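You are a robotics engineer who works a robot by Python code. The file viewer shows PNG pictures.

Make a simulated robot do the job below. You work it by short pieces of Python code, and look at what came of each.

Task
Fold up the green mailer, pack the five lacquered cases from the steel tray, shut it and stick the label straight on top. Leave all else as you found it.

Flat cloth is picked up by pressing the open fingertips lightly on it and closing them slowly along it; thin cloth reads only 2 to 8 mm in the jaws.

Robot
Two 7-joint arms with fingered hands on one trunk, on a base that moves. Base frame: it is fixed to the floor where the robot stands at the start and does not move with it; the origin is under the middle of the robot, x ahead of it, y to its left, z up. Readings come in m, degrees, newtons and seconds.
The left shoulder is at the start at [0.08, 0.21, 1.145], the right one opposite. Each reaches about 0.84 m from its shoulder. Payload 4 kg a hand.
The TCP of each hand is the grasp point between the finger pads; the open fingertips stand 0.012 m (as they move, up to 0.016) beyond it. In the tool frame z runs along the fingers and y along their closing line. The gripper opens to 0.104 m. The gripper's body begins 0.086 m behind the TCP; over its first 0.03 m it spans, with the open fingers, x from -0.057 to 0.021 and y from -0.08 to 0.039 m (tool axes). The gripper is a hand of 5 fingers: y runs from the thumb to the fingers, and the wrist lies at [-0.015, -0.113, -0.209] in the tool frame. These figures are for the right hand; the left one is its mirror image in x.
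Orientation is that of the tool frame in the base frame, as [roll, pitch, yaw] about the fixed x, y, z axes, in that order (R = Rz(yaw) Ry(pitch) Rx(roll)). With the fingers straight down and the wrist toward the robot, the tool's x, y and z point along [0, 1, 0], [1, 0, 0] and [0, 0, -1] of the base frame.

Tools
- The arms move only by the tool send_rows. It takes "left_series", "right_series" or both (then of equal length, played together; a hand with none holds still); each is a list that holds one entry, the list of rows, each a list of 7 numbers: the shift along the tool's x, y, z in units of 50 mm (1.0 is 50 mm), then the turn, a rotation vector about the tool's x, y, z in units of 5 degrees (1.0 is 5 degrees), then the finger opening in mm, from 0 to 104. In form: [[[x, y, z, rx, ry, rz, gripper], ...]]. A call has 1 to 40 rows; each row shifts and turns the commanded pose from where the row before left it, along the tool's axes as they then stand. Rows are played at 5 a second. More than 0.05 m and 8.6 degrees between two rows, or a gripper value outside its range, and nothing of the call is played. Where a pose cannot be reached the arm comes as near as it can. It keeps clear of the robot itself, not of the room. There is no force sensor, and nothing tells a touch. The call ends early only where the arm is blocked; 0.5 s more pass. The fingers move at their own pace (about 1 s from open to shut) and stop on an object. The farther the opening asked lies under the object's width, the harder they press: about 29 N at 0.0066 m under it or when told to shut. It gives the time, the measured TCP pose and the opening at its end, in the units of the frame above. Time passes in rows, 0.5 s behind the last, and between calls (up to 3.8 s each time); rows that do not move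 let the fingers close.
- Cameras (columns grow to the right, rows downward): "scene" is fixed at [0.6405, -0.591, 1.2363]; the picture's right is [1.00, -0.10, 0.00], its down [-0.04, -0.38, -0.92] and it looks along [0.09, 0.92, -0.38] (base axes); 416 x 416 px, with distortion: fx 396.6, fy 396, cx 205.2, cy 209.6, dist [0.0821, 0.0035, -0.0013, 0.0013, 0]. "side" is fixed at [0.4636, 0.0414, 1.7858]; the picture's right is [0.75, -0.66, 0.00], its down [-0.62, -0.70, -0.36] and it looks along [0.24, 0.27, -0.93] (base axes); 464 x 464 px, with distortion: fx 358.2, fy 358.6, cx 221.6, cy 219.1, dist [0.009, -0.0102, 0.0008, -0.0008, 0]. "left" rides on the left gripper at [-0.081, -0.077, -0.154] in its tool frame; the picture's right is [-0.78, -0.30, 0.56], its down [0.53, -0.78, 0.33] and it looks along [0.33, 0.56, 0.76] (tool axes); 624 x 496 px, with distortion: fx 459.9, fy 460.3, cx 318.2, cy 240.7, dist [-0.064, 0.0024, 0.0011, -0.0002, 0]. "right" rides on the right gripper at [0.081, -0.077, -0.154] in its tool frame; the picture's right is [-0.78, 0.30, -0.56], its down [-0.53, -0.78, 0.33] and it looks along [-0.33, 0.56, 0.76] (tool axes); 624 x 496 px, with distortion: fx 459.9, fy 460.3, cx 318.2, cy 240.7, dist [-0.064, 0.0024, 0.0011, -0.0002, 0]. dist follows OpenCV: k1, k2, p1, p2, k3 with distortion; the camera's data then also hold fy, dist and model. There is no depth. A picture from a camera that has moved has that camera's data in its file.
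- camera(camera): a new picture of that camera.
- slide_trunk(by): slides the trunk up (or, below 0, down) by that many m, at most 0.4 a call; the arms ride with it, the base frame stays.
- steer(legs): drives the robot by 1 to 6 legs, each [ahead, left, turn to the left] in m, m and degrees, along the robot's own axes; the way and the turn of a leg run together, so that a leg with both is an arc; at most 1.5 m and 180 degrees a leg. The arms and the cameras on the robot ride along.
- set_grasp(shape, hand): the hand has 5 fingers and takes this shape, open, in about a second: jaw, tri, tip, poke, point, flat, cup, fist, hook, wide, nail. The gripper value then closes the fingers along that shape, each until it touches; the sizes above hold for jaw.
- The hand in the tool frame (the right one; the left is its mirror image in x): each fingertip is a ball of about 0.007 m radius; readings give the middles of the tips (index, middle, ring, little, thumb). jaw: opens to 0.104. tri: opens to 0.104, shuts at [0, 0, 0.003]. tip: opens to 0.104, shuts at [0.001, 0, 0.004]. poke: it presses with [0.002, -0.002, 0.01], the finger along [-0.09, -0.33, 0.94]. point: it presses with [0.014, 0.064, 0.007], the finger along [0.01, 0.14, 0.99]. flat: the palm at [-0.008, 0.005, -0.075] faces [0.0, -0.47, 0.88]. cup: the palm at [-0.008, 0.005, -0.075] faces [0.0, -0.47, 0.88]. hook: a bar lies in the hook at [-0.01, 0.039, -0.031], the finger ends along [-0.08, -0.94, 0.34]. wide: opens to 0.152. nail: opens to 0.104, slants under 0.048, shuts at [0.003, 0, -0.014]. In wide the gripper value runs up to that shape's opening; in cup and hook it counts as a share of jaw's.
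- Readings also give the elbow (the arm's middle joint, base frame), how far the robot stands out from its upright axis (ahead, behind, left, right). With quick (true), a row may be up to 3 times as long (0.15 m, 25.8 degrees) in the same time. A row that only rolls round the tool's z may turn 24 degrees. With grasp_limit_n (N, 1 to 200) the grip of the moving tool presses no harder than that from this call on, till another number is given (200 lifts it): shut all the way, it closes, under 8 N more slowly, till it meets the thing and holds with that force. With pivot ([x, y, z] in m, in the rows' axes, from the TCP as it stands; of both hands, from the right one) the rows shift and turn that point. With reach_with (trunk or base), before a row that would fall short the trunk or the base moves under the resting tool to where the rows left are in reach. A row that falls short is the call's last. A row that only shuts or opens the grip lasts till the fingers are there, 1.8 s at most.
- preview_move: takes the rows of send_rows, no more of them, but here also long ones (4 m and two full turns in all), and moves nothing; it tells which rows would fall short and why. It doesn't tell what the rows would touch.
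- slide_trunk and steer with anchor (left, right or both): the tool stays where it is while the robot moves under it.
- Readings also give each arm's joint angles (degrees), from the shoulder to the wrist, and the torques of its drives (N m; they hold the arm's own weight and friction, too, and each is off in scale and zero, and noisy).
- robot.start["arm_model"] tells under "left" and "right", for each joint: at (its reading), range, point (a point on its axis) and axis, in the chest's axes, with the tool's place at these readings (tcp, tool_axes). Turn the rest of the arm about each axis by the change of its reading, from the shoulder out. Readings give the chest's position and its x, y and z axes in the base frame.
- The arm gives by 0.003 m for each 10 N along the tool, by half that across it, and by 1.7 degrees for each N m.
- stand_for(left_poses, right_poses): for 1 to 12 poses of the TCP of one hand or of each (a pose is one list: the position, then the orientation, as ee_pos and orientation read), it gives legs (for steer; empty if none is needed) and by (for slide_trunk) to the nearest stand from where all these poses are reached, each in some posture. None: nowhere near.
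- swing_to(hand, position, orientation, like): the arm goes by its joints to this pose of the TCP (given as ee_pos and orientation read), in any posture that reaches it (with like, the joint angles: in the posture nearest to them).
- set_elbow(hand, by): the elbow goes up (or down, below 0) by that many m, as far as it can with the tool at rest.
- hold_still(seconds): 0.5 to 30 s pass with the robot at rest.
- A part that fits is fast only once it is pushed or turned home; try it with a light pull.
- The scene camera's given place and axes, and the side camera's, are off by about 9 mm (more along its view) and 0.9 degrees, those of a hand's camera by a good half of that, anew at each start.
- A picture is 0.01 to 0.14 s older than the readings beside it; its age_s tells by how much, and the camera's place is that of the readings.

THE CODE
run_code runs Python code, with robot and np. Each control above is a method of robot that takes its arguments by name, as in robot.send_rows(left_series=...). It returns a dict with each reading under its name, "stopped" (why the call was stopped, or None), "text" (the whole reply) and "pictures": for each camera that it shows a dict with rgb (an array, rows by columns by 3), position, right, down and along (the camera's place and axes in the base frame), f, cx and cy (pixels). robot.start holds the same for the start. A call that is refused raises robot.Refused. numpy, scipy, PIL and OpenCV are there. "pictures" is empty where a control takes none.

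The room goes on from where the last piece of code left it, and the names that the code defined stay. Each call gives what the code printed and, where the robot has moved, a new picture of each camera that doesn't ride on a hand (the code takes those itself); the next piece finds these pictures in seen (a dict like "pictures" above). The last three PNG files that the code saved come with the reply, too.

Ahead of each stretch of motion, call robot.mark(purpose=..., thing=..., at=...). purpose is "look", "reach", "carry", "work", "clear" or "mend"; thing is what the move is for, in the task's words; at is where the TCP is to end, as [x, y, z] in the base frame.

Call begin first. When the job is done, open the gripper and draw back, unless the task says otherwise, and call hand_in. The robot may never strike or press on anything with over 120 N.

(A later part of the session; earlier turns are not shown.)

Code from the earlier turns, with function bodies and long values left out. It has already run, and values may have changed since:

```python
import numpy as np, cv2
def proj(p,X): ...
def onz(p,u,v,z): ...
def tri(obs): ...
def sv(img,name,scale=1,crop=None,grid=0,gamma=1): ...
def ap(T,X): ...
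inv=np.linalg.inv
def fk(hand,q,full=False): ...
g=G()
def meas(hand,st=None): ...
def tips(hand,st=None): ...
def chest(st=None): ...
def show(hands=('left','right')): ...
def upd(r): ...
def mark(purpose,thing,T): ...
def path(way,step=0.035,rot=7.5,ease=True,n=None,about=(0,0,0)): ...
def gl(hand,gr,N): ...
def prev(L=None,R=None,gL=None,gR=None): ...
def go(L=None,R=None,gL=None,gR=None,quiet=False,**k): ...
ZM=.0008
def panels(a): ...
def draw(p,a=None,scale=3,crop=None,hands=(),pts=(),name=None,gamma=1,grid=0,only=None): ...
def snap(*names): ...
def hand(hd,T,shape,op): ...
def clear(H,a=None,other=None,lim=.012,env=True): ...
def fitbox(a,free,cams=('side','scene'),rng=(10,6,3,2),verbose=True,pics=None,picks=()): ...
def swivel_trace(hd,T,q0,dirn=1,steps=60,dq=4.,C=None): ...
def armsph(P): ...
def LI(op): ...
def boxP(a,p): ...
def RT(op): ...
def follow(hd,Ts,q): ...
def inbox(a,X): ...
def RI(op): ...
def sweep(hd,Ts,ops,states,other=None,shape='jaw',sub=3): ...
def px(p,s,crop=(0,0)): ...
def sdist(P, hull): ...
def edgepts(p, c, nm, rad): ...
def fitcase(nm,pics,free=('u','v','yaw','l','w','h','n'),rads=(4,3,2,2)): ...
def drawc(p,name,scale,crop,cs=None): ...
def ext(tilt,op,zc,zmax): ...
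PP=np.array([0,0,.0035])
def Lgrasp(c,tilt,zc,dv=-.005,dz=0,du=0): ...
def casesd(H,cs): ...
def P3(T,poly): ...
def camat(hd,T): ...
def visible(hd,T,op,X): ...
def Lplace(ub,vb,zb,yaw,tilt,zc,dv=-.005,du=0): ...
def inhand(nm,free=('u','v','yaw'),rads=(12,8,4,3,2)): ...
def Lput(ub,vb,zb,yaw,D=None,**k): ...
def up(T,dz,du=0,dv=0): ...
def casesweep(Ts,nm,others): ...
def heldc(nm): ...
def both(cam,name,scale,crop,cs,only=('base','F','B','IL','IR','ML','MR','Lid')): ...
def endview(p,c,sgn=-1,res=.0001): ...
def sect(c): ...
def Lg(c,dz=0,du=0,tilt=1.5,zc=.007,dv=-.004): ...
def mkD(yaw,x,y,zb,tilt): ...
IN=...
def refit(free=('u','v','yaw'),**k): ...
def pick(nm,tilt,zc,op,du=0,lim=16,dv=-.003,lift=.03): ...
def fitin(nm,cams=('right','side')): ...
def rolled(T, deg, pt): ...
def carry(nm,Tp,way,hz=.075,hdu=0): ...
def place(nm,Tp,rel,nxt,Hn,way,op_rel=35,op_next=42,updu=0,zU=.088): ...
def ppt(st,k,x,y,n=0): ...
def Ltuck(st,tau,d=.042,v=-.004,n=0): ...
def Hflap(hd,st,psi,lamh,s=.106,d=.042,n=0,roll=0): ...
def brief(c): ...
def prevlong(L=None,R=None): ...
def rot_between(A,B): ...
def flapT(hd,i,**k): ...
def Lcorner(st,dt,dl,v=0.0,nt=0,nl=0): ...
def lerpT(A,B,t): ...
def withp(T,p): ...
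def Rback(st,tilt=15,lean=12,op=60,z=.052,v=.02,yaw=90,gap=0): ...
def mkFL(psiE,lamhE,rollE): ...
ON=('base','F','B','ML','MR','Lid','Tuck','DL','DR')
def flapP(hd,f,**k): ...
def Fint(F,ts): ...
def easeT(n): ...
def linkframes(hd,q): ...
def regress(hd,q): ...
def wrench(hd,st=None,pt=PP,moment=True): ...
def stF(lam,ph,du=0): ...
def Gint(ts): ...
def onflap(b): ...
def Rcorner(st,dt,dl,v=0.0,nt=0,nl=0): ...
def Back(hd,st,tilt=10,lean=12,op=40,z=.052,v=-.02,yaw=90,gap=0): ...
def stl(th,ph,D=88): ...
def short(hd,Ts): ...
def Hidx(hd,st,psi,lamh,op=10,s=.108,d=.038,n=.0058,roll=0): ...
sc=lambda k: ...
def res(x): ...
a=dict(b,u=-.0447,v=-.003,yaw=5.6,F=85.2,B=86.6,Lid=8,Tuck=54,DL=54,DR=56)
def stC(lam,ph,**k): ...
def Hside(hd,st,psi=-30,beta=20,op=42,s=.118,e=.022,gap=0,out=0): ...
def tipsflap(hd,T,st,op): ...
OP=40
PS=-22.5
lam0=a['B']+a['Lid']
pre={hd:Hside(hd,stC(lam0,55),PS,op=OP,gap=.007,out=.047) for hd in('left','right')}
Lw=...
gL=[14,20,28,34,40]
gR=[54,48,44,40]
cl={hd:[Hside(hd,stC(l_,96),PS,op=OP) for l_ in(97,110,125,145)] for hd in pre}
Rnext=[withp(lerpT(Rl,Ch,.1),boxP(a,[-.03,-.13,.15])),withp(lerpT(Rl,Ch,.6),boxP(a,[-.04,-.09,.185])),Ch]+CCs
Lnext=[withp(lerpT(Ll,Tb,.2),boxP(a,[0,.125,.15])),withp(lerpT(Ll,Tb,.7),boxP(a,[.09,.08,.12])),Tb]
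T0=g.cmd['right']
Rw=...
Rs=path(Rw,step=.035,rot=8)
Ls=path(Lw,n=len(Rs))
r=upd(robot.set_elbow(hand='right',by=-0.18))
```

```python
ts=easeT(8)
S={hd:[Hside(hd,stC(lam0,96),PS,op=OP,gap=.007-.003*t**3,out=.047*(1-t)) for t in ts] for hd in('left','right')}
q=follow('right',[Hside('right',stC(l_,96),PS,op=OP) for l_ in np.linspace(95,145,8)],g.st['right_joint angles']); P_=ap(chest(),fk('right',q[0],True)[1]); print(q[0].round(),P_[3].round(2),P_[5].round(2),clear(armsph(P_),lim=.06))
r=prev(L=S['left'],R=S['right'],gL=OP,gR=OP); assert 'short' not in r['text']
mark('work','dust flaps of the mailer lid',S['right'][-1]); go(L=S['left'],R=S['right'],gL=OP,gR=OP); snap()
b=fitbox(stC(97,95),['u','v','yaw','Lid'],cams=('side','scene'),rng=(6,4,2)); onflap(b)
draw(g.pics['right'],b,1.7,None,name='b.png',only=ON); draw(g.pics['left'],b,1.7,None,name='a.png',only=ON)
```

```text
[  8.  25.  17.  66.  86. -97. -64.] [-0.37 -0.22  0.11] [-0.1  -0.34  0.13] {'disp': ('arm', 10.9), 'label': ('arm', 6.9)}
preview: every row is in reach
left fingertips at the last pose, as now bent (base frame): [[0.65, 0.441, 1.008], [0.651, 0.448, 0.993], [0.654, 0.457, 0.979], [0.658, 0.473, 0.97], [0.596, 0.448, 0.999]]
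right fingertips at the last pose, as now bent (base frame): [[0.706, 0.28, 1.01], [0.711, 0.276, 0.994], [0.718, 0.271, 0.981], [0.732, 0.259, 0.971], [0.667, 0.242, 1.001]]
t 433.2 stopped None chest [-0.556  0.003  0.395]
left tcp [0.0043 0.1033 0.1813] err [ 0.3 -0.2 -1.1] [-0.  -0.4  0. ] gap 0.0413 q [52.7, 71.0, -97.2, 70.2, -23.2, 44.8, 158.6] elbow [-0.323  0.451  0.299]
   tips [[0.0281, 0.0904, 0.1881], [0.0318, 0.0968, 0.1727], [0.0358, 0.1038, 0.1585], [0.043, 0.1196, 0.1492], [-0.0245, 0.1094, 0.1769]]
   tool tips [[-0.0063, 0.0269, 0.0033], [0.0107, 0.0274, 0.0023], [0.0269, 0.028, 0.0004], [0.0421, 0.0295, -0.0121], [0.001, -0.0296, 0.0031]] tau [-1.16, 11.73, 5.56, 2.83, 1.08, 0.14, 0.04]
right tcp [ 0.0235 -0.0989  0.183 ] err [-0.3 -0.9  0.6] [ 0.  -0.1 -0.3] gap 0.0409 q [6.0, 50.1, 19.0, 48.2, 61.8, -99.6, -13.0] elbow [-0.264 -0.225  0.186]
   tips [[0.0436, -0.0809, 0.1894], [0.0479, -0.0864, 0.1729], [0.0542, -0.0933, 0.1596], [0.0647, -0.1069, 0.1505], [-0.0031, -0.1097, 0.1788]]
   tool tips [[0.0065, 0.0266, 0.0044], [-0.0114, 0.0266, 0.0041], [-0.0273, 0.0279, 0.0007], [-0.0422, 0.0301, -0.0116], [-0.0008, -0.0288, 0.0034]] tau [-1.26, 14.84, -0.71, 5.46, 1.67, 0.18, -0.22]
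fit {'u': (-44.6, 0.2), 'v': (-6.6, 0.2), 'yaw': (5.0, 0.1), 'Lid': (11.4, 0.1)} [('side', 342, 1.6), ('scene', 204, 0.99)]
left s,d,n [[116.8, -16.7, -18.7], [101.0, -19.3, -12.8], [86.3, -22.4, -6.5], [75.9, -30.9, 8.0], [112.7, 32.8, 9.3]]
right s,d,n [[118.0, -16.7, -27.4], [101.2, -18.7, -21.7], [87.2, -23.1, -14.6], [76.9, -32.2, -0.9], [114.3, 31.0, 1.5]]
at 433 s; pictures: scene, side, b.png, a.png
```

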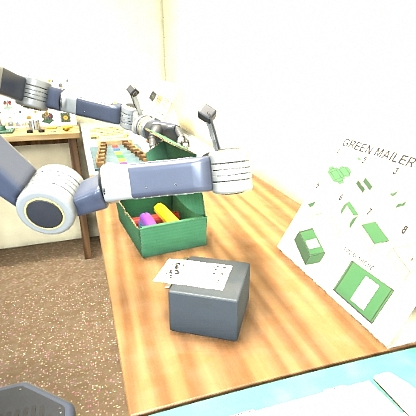

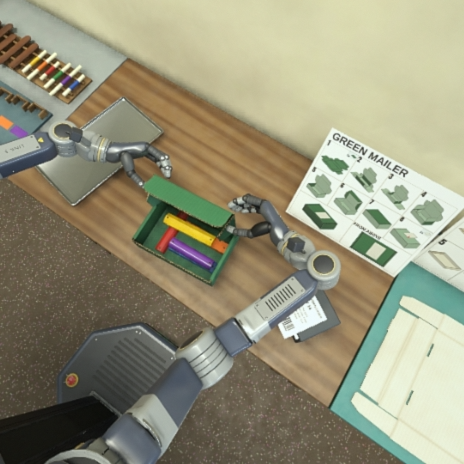

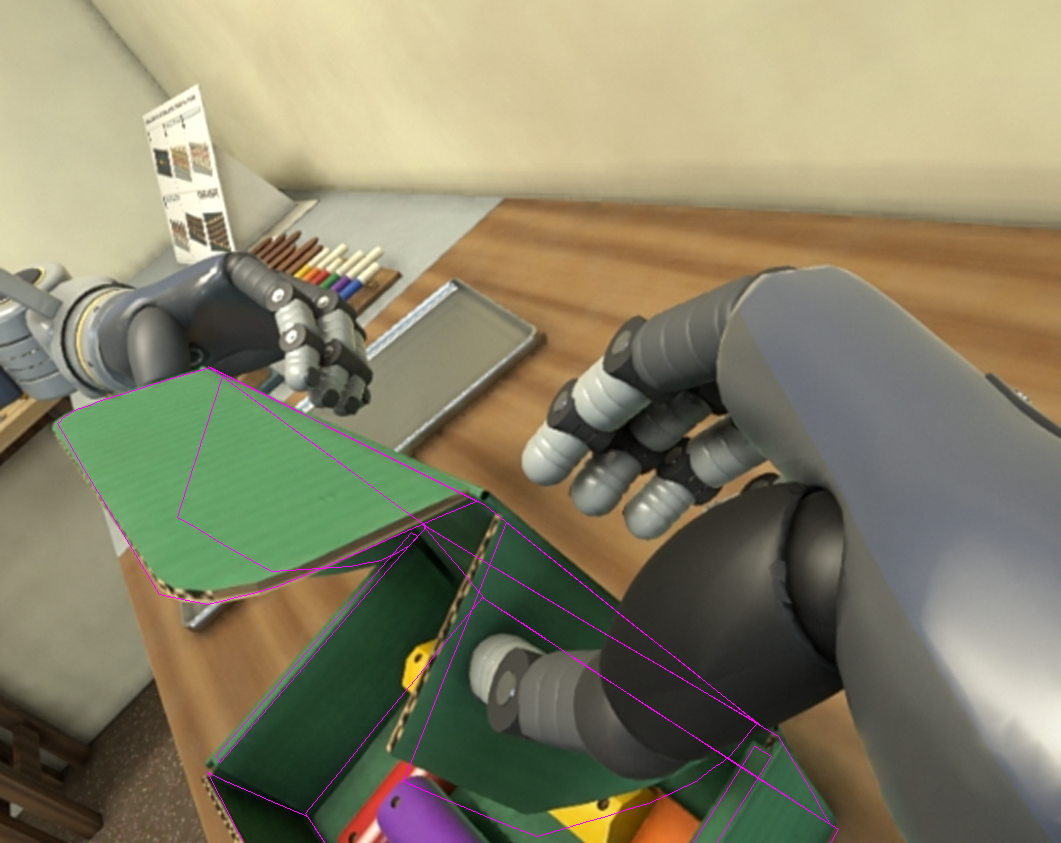

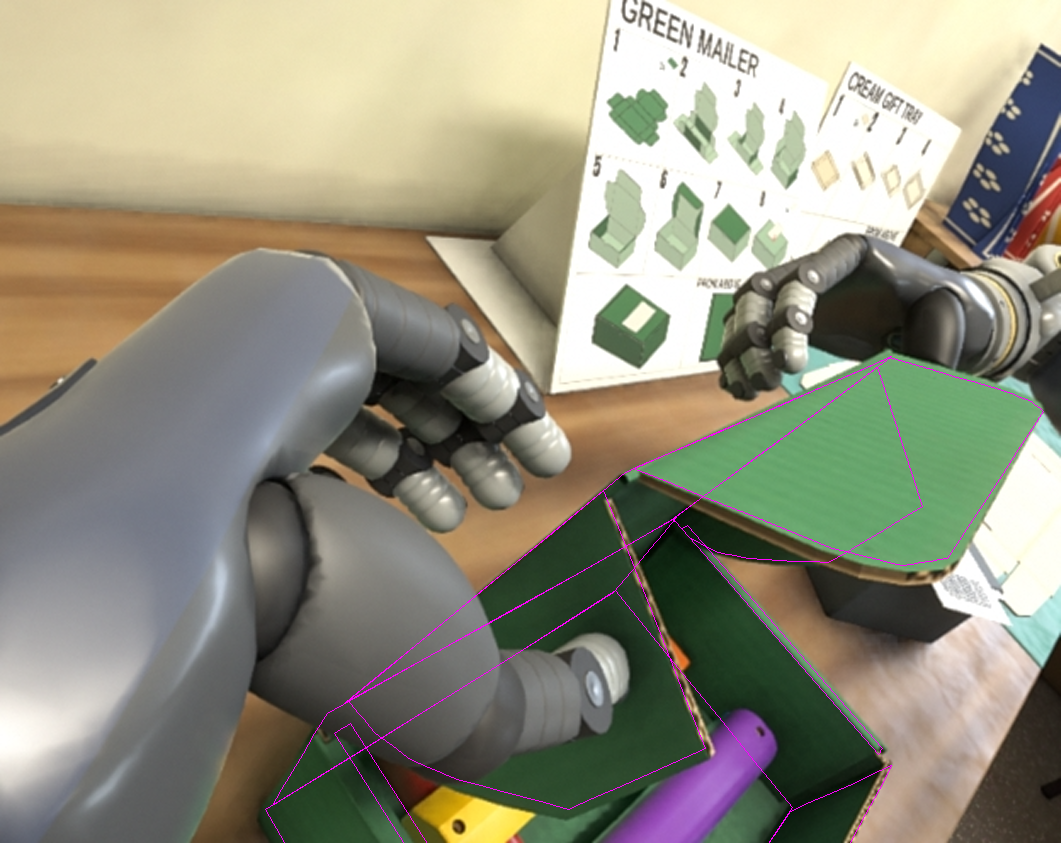

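```python
a=dict(a,u=-.0447,v=-.004,yaw=5.3)
ts=easeT(14); lamE=144
def side_path(hd,bE): return [Hside(hd,stC(lam0+(lamE-lam0)*t,96),PS,beta=20+(bE-20)*t,op=OP,gap=.004*max(0,1-4*t),out=(.001 if hd=='right' else 0)*min(1,4*t)) for t in ts]
S={'left':side_path('left',25),'right':side_path('right',36)}
for hd in S:
    q=follow(hd,S[hd],g.st[hd+'_joint angles']); P_=ap(chest(),fk(hd,q[0],True)[1]); print(hd,q[0].round(),q[1:],P_[3].round(2),P_[5].round(2),clear(armsph(P_),lim=.06),tipsflap(hd,S[hd][-1],stC(lamE,96),OP),clear(hand(hd,S[hd][-1],'jaw',OP),stC(lamE,96),lim=.015))
r=prev(L=S['left'],R=S['right'],gL=OP,gR=OP)
```

```text
left [ 77.  20. -75.  88. -70.  60. 116.] (np.float64(0.0), 15) [-0.47  0.31  0.11] [-0.17  0.31  0.14] {} [113.2  41.1   6.9] {'Lid': ('i3', 0.0), 'DL': ('t3', -1.7)}
right [  6.  15.  17.  84.  83. -85. -65.] (np.float64(0.0), 16) [-0.42 -0.21  0.1 ] [-0.15 -0.33  0.16] {'disp': ('arm', 59.4), 'label': ('arm', 43.5)} [114.   40.5   8.6] {'Lid': ('i3', 0.0), 'DR': ('t3', 0.1)}
preview: every row is in reach
left fingertips at the last pose, as now bent (base frame): [[0.562, 0.411, 0.965], [0.573, 0.422, 0.959], [0.583, 0.434, 0.955], [0.59, 0.453, 0.957], [0.531, 0.427, 0.921]]
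right fingertips at the last pose, as now bent (base frame): [[0.618, 0.248, 0.967], [0.634, 0.243, 0.962], [0.649, 0.237, 0.96], [0.663, 0.223, 0.964], [0.603, 0.216, 0.924]]
at 433 s; pictures: scene, side
```

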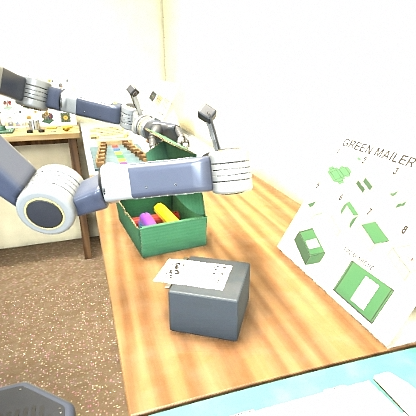

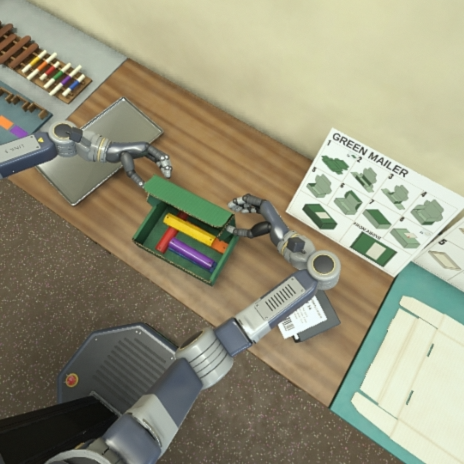

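```python
def side_path(hd,bE): return [Hside(hd,stC(lam0+(lamE-lam0)*t,96),PS,beta=20+(bE-20)*t,op=OP,gap=.004*max(0,1-4*t)) for t in ts]
S={'left':side_path('left',25),'right':side_path('right',36)}
mark('work','lid of the mailer',S['right'][-1]); go(L=S['left'],R=S['right'],gL=OP,gR=OP); snap(); print(wrench('left'),wrench('right'))
b=fitbox(stC(144,95),['u','v','yaw','B','Lid','Tuck'],cams=('side','scene'),rng=(8,6,4,2)); onflap(b)
draw(g.pics['right'],b,1.7,None,name='b.png',only=ON); draw(g.pics['left'],b,1.7,None,name='a.png',only=ON); sv(g.pics['scene']['rgb'],'c.png',6,(90,110,230,270),gamma=1.6)
```

```text
t 436.7 stopped None chest [-0.558  0.004  0.394]
left tcp [-0.0776  0.0956  0.1252] err [-1.4  0.6  0.1] [-0.2 -0.1 -0.1] gap 0.0413 q [78.8, 39.3, -97.7, 87.7, -41.0, 43.7, 102.0] elbow [-0.462  0.405  0.163]
   tips [[-0.0657, 0.08, 0.1469], [-0.0529, 0.0896, 0.1402], [-0.0402, 0.0985, 0.1352], [-0.03, 0.1153, 0.1368], [-0.0928, 0.103, 0.1029]]
   tool tips [[-0.0065, 0.0282, 0.004], [0.0107, 0.0274, 0.0023], [0.0269, 0.028, 0.0004], [0.0421, 0.0295, -0.0121], [0.0004, -0.0279, 0.0024]] tau [-0.95, 6.01, 3.05, 5.02, 0.69, 0.37, 0.01]
right tcp [-0.058  -0.1083  0.1253] err [ 0.3 -0.5 -0.7] [ 0.1 -0.   0.1] gap 0.0414 q [-0.6, 16.0, 25.6, 83.7, 81.2, -86.7, -64.8] elbow [-0.414 -0.198  0.102]
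   tips [[-0.049, -0.0904, 0.1445], [-0.0341, -0.099, 0.1394], [-0.0209, -0.1084, 0.1377], [-0.0101, -0.1239, 0.1423], [-0.0721, -0.1184, 0.1029]]
   tool tips [[0.0065, 0.0266, 0.0044], [-0.0114, 0.0266, 0.0041], [-0.0273, 0.0279, 0.0007], [-0.0422, 0.0301, -0.0116], [0.0005, -0.0283, 0.0024]] tau [0.57, 9.81, -0.96, 4.93, 1.36, 0.17, -0.2]
(array([ 1.5, -0.9, -0.4]), array([ 0.35,  0.2 , -0.48])) (array([ 2.2, -0.8, -1.2]), array([ 0.25, -0.03,  0.62]))
fit {'u': (-51.1, 0.2), 'v': (-7.6, 0.3), 'yaw': (5.6, 0.1), 'B': (85.2, 0.2), 'Lid': (57.5, 0.3), 'Tuck': (49.8, 1.0)} [('side', 315, 0.5), ('scene', 194, 0.97)]
left s,d,n [[115.6, -7.3, -19.6], [100.7, -11.0, -11.6], [86.8, -15.8, -4.4], [78.4, -25.6, 10.6], [108.6, 40.3, 10.1]]
right s,d,n [[114.2, -4.8, -25.4], [100.0, -10.1, -15.8], [89.3, -17.1, -5.7], [84.7, -27.7, 10.0], [109.5, 41.5, 4.4]]
at 437 s; pictures: scene, side, b.png, a.png, c.png
```

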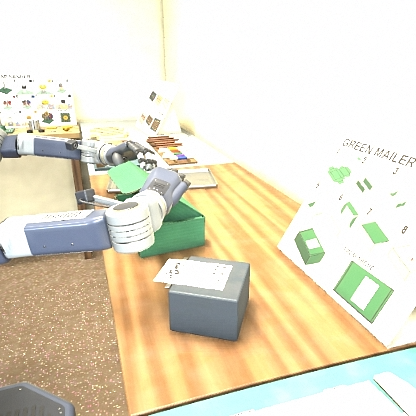

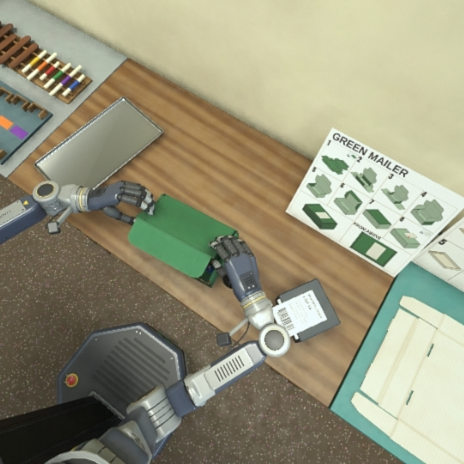

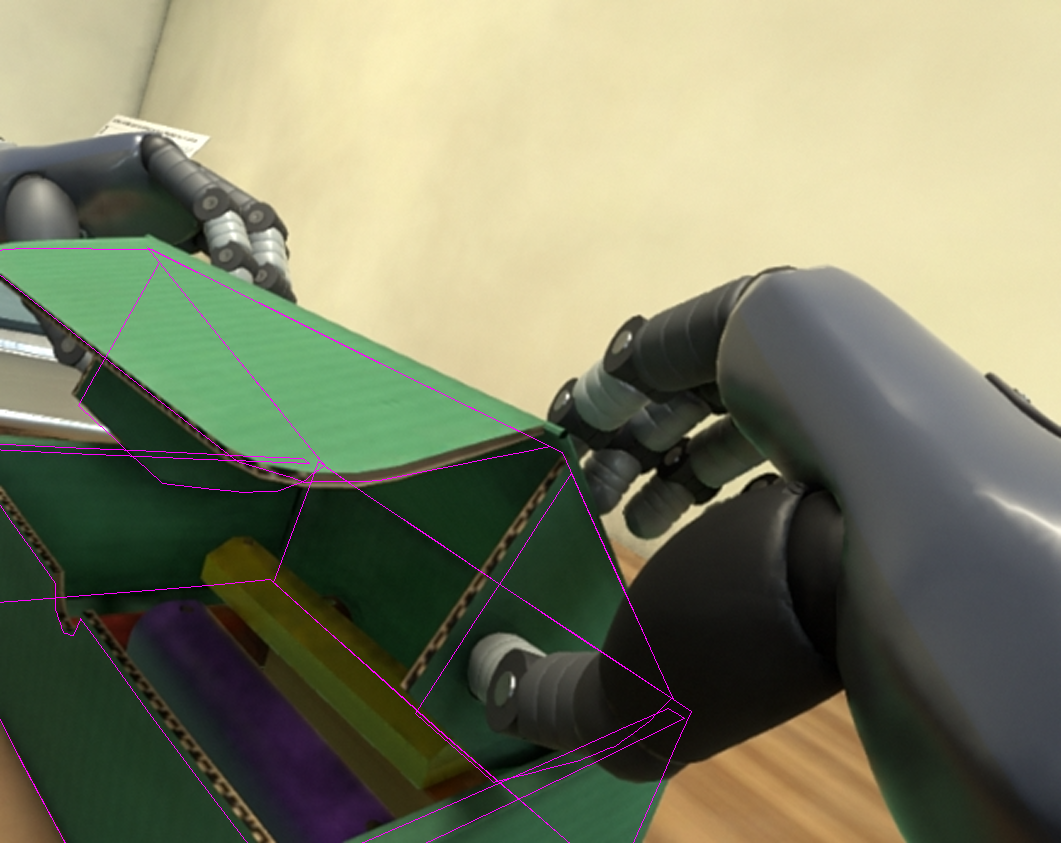

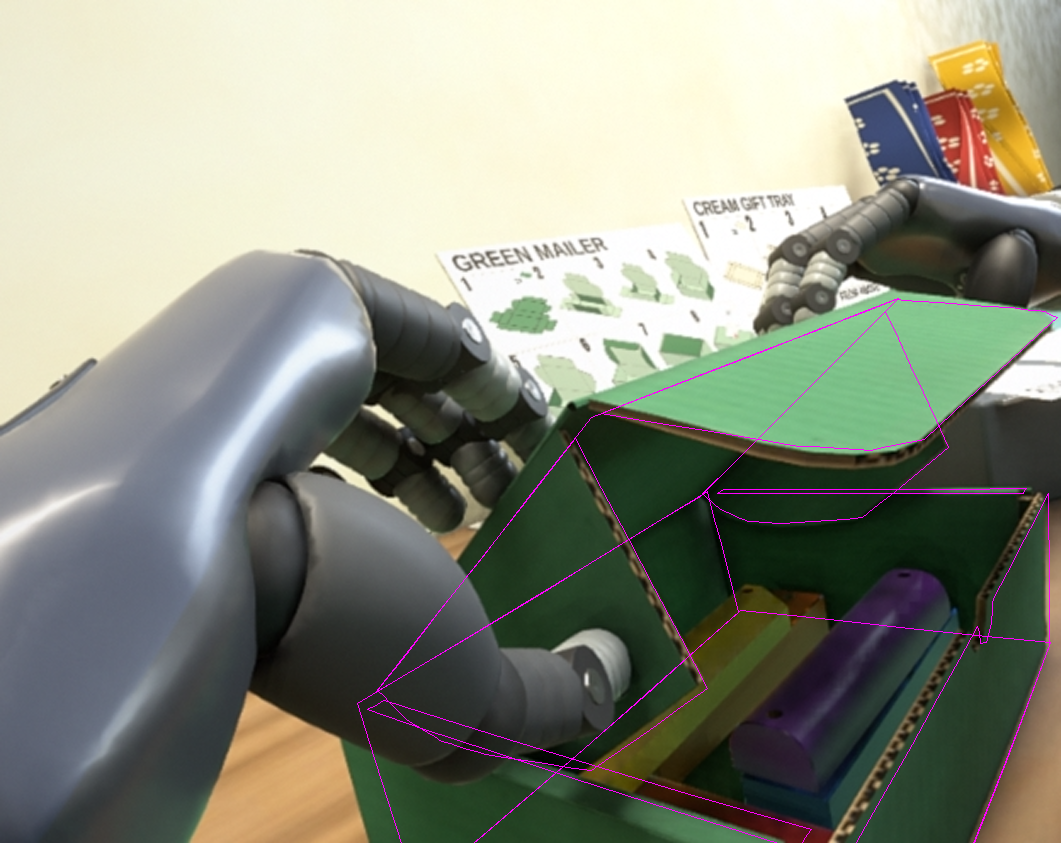

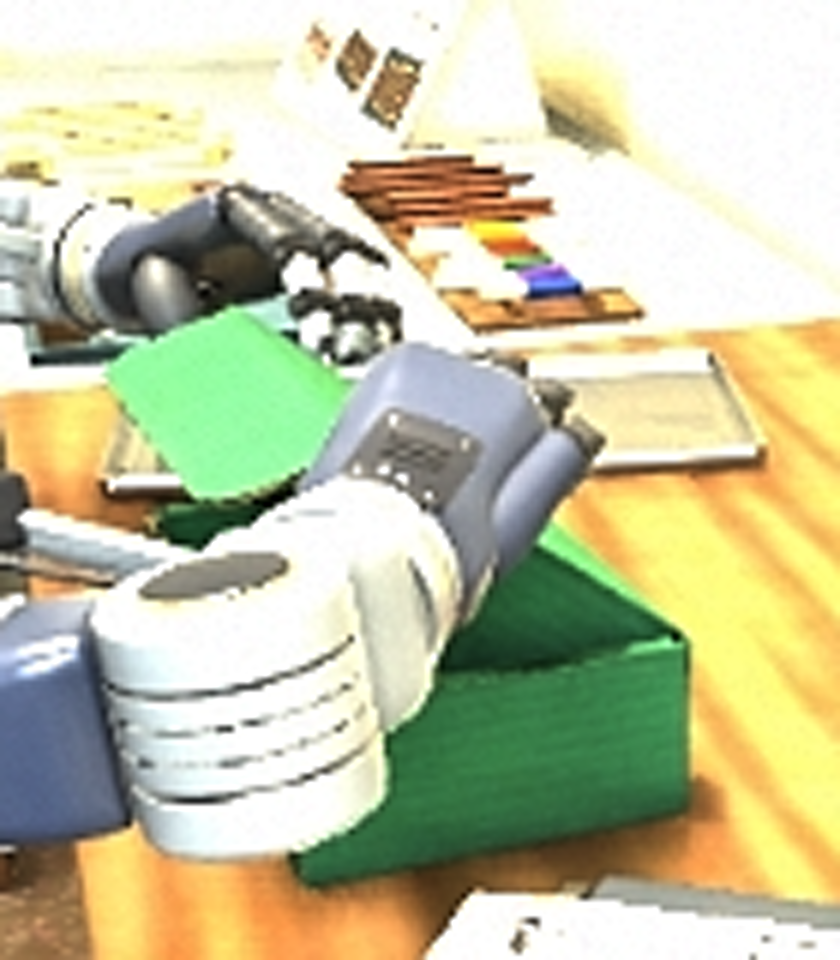

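```python
import inspect
import dis
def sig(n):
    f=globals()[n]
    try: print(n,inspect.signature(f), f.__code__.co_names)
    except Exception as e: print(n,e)
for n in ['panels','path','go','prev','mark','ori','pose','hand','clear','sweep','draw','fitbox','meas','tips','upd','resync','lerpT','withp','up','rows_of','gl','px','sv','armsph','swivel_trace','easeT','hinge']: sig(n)
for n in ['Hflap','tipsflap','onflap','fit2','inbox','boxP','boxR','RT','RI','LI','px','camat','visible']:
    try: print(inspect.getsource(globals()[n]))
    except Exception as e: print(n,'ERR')
a_old=dict(a)
a=dict(b); a['v']=-0.005; a['Lid']=56.8; a['Tuck']=52
snap()
draw(g.pics['side'],a,4,None,name='s1.png',only=ON) if False else None
print(ON, PP, RT(40), RI(40), LI(40), ZM)
print(tips('left'),tips('right'))
```

```text
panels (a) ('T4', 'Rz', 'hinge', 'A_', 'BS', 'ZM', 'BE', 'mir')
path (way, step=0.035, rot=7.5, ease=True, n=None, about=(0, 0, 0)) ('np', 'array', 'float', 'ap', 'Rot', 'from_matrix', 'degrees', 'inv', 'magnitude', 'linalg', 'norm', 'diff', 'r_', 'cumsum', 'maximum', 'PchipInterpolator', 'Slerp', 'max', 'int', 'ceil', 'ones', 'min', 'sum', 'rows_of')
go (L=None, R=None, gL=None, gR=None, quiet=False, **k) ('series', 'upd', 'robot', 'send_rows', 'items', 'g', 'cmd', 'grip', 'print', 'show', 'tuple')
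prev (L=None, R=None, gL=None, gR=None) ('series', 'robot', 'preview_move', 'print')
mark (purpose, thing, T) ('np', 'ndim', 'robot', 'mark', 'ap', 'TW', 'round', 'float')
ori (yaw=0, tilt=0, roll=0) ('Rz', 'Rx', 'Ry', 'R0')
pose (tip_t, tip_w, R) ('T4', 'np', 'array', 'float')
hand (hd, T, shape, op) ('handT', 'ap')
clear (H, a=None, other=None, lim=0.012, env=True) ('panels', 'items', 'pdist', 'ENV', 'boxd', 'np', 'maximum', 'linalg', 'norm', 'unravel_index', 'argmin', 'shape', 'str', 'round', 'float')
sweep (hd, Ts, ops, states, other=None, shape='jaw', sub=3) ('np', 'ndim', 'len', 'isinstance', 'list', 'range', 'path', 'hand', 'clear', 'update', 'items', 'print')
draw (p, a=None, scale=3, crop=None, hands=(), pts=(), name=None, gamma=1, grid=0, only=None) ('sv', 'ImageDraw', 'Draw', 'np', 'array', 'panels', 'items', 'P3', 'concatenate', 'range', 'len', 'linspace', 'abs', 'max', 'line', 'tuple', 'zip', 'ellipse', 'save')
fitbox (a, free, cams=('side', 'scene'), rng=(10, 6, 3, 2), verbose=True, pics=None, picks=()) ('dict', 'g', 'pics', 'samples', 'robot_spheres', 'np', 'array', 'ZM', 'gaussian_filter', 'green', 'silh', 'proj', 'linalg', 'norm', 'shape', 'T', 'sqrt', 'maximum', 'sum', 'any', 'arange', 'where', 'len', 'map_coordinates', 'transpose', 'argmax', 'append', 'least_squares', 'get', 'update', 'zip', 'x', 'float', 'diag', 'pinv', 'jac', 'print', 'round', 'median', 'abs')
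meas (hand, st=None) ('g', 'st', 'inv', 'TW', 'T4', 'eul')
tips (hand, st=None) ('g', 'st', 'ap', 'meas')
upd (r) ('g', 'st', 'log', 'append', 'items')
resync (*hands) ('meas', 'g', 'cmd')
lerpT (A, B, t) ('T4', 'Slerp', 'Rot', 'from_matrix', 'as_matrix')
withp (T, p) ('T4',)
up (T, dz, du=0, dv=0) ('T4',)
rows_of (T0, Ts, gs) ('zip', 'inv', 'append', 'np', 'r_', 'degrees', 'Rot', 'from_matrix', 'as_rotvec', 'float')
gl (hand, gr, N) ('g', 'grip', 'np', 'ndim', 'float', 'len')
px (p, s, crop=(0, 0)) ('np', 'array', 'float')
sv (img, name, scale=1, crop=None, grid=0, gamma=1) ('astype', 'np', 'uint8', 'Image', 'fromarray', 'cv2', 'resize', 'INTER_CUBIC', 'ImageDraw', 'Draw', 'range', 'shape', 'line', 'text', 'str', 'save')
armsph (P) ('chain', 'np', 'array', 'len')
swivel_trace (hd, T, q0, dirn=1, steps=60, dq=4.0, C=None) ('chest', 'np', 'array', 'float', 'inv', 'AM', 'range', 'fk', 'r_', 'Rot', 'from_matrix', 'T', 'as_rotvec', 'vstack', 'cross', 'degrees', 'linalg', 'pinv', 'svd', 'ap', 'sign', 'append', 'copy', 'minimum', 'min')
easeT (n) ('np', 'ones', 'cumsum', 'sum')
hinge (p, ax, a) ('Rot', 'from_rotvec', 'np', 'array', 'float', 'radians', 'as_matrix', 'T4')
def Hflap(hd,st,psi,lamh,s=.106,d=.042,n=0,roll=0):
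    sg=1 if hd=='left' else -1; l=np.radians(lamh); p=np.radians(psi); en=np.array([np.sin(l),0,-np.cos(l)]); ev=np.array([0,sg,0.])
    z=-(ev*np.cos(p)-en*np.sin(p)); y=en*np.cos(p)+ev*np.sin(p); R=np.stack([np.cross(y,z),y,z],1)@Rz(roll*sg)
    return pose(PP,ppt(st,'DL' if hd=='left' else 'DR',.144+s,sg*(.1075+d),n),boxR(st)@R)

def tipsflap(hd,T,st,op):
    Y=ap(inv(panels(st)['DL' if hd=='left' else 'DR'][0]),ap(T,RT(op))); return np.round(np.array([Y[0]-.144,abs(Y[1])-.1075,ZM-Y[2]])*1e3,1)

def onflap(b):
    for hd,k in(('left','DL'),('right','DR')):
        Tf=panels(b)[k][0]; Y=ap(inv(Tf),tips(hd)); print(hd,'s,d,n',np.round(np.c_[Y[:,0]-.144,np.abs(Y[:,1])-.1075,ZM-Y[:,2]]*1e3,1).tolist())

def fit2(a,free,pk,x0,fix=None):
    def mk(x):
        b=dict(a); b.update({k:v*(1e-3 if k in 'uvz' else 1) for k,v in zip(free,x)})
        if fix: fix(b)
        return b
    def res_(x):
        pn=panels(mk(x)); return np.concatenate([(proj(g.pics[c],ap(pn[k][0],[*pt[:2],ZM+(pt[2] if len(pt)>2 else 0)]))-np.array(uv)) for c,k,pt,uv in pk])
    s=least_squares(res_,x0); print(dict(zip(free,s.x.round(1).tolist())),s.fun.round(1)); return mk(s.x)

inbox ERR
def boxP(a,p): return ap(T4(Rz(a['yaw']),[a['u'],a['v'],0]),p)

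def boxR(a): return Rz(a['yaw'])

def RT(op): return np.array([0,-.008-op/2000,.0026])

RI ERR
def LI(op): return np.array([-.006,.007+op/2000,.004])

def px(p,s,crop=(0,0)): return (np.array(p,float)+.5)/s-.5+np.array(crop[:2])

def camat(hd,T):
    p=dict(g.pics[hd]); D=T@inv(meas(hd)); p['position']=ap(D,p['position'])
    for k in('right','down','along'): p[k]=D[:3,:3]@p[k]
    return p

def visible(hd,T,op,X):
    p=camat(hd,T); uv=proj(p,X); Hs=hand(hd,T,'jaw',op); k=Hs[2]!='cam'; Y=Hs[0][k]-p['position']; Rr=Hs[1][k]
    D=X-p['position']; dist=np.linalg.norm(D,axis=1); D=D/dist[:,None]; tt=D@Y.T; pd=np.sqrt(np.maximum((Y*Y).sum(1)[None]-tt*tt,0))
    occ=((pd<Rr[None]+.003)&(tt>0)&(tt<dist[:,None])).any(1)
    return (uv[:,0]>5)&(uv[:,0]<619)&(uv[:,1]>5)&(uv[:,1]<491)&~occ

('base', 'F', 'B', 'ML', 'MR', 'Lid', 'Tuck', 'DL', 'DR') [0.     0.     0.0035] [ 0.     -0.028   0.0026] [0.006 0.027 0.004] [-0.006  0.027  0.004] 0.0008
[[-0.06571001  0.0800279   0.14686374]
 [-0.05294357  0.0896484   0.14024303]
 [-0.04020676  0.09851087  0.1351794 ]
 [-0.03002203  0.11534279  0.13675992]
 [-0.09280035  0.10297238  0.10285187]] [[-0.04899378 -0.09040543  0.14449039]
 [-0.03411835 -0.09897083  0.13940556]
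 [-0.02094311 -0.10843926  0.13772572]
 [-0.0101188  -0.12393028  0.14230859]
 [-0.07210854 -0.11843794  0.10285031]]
at 437 s; pictures: none, as the robot has not moved
```

```python
c=proj(g.pics['side'],boxP(a,[0,0,.07])); print(c)
draw(g.pics['side'],a,5,(int(c[0]-90),int(c[1]-90),int(c[0]+90),int(c[1]+90)),name='s1.png',only=ON)
c=proj(g.pics['scene'],boxP(a,[0,0,.07])); print(c)
draw(g.pics['scene'],a,6,(int(c[0]-80),int(c[1]-70),int(c[0]+80),int(c[1]+60)),name='s2.png',only=ON)
from PIL import Image
draw(g.pics['left'],a,1,None,name='l.png',only=ON);draw(g.pics['right'],a,1,None,name='r.png',only=ON)
A1=Image.open('l.png');A2=Image.open('r.png');W=Image.new('RGB',(A1.width*2,A1.height));W.paste(A1,(0,0));W.paste(A2,(A1.width,0));W.save('lr.png')
Image.open('s1.png').save('s1.png');Image.open('s2.png').save('s2.png');Image.open('lr.png').save('lr.png')
```

```text
[184.12593287 236.10146184]
[155.47298391 204.86474936]
at 437 s; pictures: s1.png, s2.png, lr.png
```

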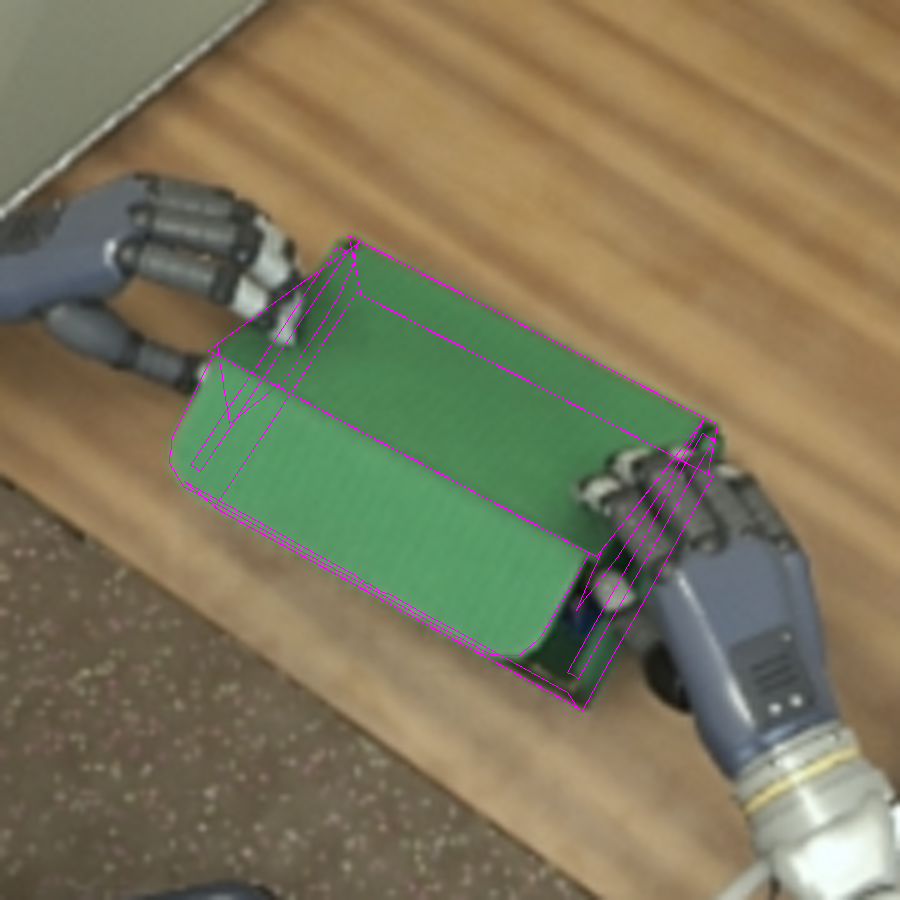

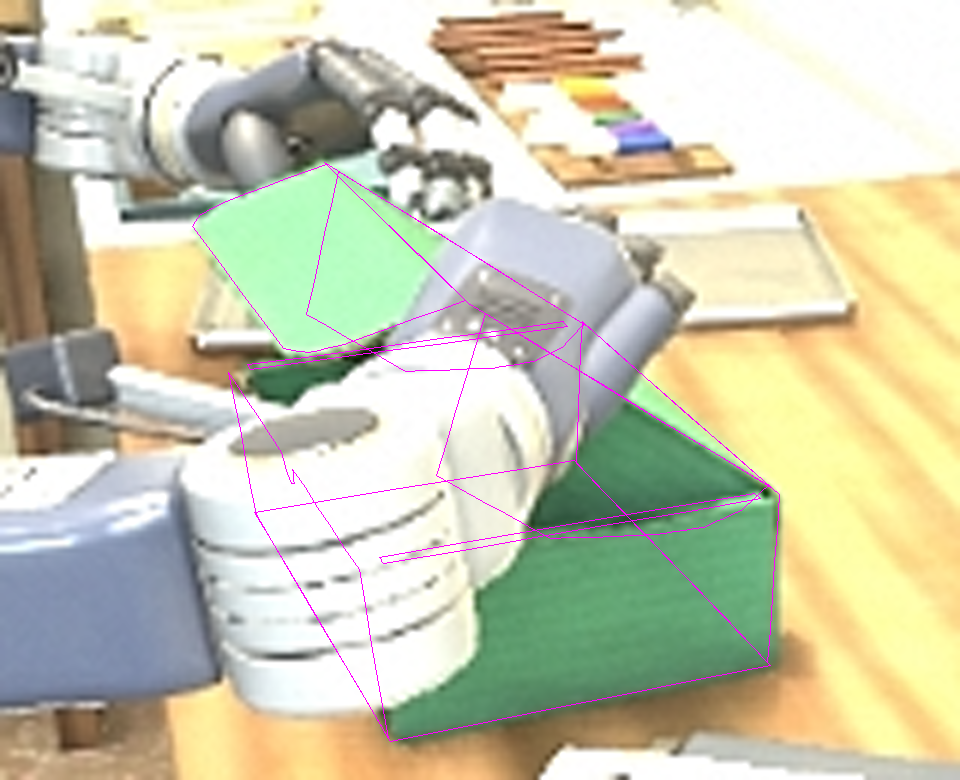

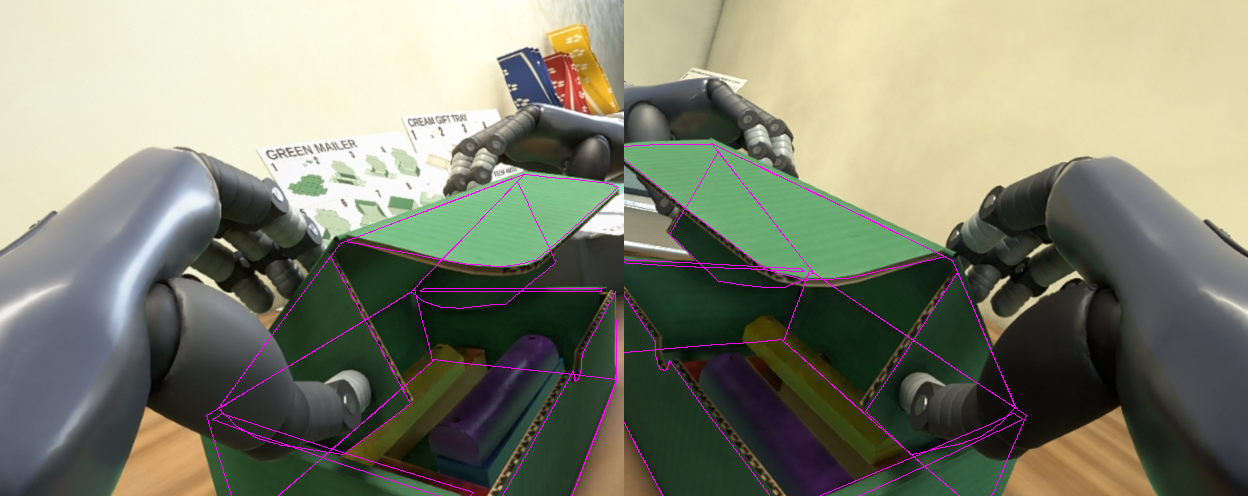

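```python
for k,v in IN.items(): print(k,v if not hasattr(v,'shape') else np.round(v,4).tolist())
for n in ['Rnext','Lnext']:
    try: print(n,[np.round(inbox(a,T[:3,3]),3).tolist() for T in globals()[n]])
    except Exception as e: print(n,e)
print(inbox(a,tips('left')).round(4)); print(inbox(a,tips('right')).round(4))
onflap(a)
for hd in('left','right'):
    Y=ap(inv(panels(a)['Lid'][0]),tips(hd)); print(hd,np.round(np.c_[Y[:,0]-.144,Y[:,1],ZM-Y[:,2]]*1e3,1).tolist(), wrench(hd))
sv(g.pics['right']['rgb'],'r.png',2,gamma=.6); sv(g.pics['left']['rgb'],'l.png',2,gamma=.6)
```

```text
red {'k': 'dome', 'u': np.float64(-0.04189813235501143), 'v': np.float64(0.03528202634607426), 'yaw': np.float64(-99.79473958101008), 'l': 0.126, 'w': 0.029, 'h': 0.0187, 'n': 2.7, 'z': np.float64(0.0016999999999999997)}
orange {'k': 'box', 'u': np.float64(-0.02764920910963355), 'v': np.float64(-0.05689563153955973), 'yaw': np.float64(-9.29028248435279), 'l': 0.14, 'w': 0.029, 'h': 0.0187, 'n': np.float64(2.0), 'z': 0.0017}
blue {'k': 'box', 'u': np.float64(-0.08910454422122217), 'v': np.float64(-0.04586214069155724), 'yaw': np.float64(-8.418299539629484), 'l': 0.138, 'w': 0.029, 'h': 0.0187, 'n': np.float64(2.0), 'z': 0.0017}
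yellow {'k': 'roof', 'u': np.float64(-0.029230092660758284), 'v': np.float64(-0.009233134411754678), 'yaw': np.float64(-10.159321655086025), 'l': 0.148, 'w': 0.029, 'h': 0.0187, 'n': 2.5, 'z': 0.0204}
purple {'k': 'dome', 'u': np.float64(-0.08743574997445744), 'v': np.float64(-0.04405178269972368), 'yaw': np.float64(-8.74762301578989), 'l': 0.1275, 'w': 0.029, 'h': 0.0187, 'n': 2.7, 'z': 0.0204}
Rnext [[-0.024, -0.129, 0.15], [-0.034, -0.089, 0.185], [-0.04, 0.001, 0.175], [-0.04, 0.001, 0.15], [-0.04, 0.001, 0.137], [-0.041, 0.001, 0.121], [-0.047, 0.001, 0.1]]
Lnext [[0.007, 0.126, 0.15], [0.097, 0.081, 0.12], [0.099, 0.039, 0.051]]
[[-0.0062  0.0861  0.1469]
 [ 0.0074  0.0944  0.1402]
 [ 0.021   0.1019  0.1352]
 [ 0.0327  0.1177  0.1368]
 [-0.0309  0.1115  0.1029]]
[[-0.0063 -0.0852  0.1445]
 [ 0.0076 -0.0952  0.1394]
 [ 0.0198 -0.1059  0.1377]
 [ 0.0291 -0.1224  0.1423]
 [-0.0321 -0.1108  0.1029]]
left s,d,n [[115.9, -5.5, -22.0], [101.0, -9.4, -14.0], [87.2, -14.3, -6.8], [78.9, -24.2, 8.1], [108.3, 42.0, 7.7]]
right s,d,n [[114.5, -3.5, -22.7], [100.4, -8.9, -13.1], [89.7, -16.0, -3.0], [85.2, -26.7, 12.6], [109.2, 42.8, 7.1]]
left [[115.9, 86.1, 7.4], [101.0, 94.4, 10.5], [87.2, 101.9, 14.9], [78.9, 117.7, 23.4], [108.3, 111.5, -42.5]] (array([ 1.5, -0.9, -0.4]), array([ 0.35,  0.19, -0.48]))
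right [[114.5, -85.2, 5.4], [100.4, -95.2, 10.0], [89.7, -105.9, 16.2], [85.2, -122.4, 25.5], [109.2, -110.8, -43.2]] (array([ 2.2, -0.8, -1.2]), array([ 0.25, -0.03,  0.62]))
at 437 s; pictures: r.png, l.png
```

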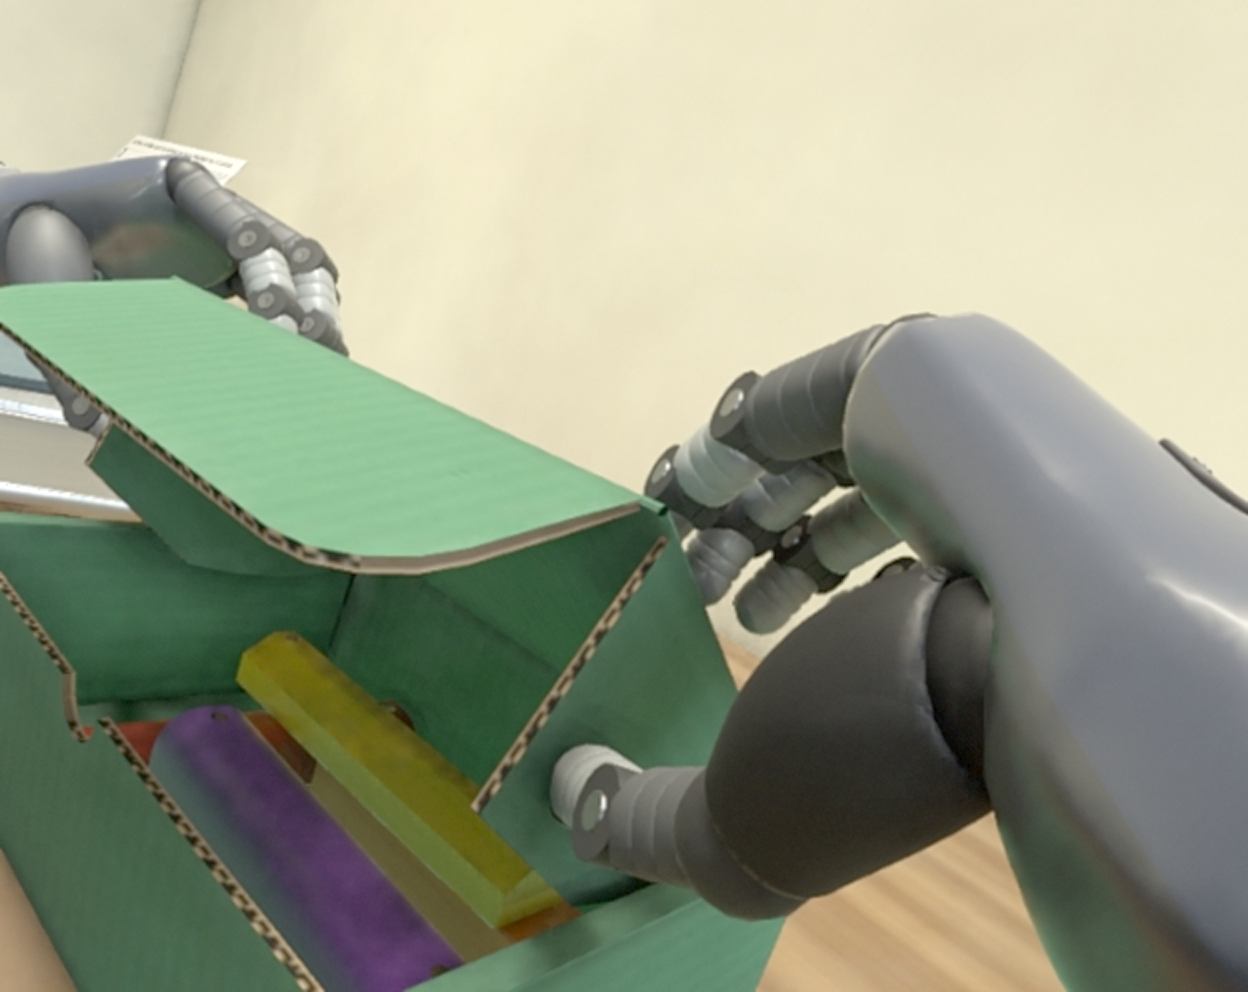

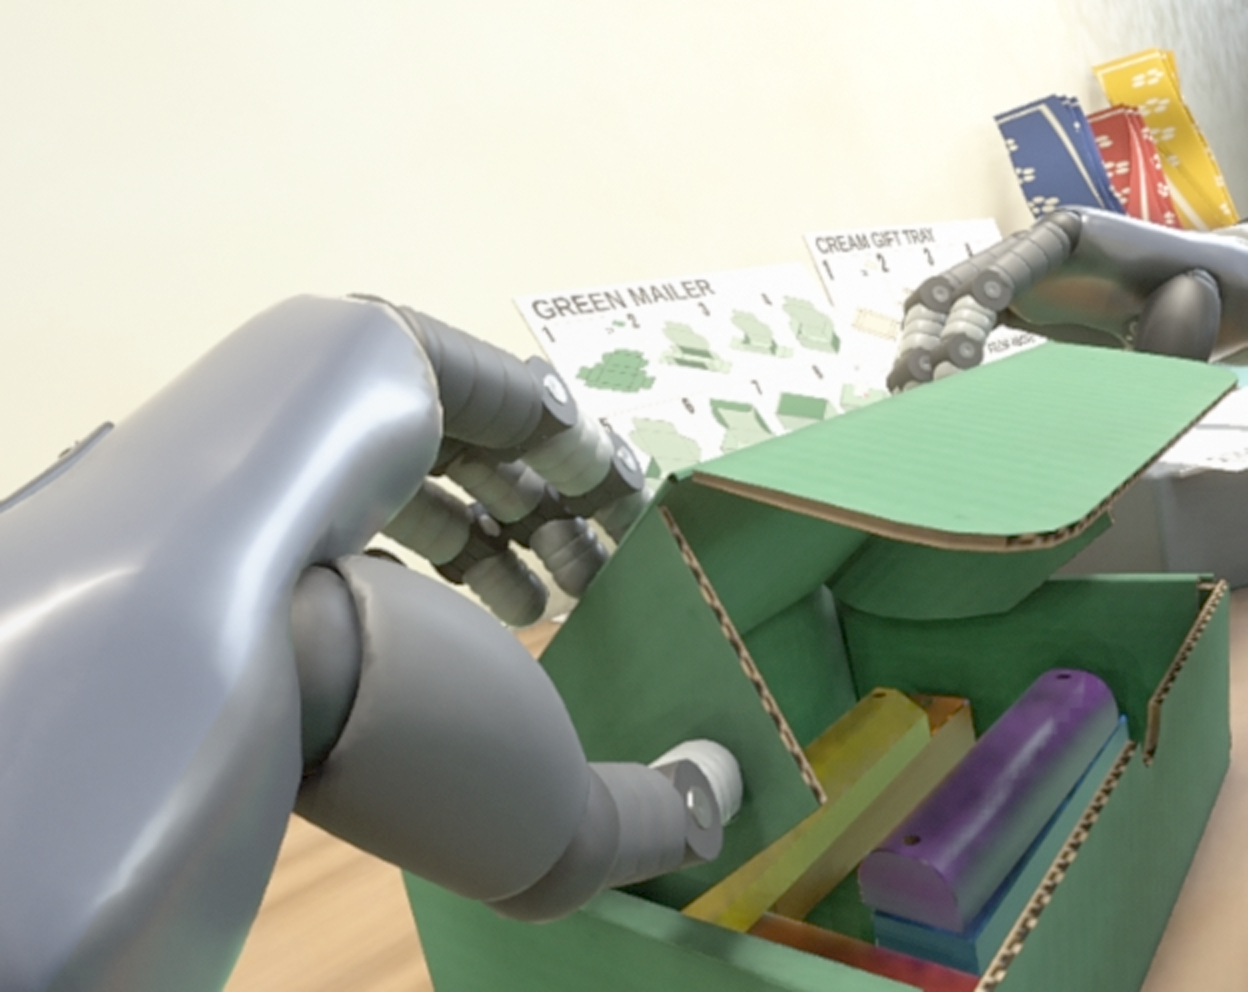

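```python
L_,R_=g.pics['left'],g.pics['right']
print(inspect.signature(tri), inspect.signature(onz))
def t2(l,r):
    try: return tri([L_,R_],[px(l,2),px(r,2)])
    except Exception as e: return tri([(L_,px(l,2)),(R_,px(r,2))])
for nm,l,r in [('purple L hole',(912,838),(220,716)),('purple R hole',(1062,678),(438,970))]:
    X=t2(l,r); print(nm,X, inbox(a,X[0] if isinstance(X,tuple) else X))
for nm,p,uv,z in [('blue near front top',L_,(980,938),.0204),('blue near back top',L_,(876,912),.0204),('blue far front top',L_,(1126,720),.0204),('orange far front top',L_,(972,702),.0204),('yellow R end front',R_,(498,922),.028),('yellow L end',R_,(240,682),.028),('red top edge',L_,(980,975),.014),('red top edge',R_,(85,730),.014)]:
    print(nm,inbox(a,onz(p,px(uv,2),z)).round(4))
```

```text
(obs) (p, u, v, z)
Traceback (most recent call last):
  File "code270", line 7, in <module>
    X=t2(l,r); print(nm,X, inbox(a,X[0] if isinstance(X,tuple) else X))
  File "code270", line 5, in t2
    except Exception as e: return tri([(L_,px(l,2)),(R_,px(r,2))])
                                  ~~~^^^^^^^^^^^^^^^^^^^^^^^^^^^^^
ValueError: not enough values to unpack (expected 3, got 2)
at 437 s; pictures: none, as the robot has not moved
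```

```python
for nm,l,r in [('purple L hole',(912,838),(220,716)),('purple R hole',(1062,678),(438,970))]:
    X=tri([(L_,*px(l,2)),(R_,*px(r,2))]); print(nm,X, inbox(a,X[0] if isinstance(X,tuple) else X))
for nm,p,uv,z in [('blue near front top',L_,(980,938),.0204),('blue near back top',L_,(876,912),.0204),('blue far front top',L_,(1126,720),.0204),('orange far front top',L_,(972,702),.0204),('yellow R end front',R_,(498,922),.028),('yellow L end',R_,(240,682),.028),('red top edge',L_,(980,975),.014),('red top edge',R_,(85,730),.014)]:
    print(nm,inbox(a,onz(p,*px(uv,2),z)).round(4))
```

```text
purple L hole (array([-0.0773007 ,  0.02227075,  0.0424786 ]), [0.0005, 0.0005]) [-0.02344578  0.02971626  0.0424786 ]
purple R hole (array([-0.07002752, -0.09391369,  0.04187092]), [0.0001, 0.0001]) [-0.02761488 -0.08662093  0.04187092]
blue near front top [-0.0411  0.0347  0.0204]
blue near back top [-0.011   0.035   0.0204]
blue far front top [-0.0434 -0.1017  0.0204]
orange far front top [ 0.0172 -0.1057  0.0204]
yellow R end front [ 0.013  -0.0683  0.028 ]
yellow L end [0.0086 0.074  0.028 ]
red top edge [-0.0425  0.0407  0.014 ]
red top edge [-0.0423  0.0751  0.014 ]
at 437 s; pictures: none, as the robot has not moved
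```

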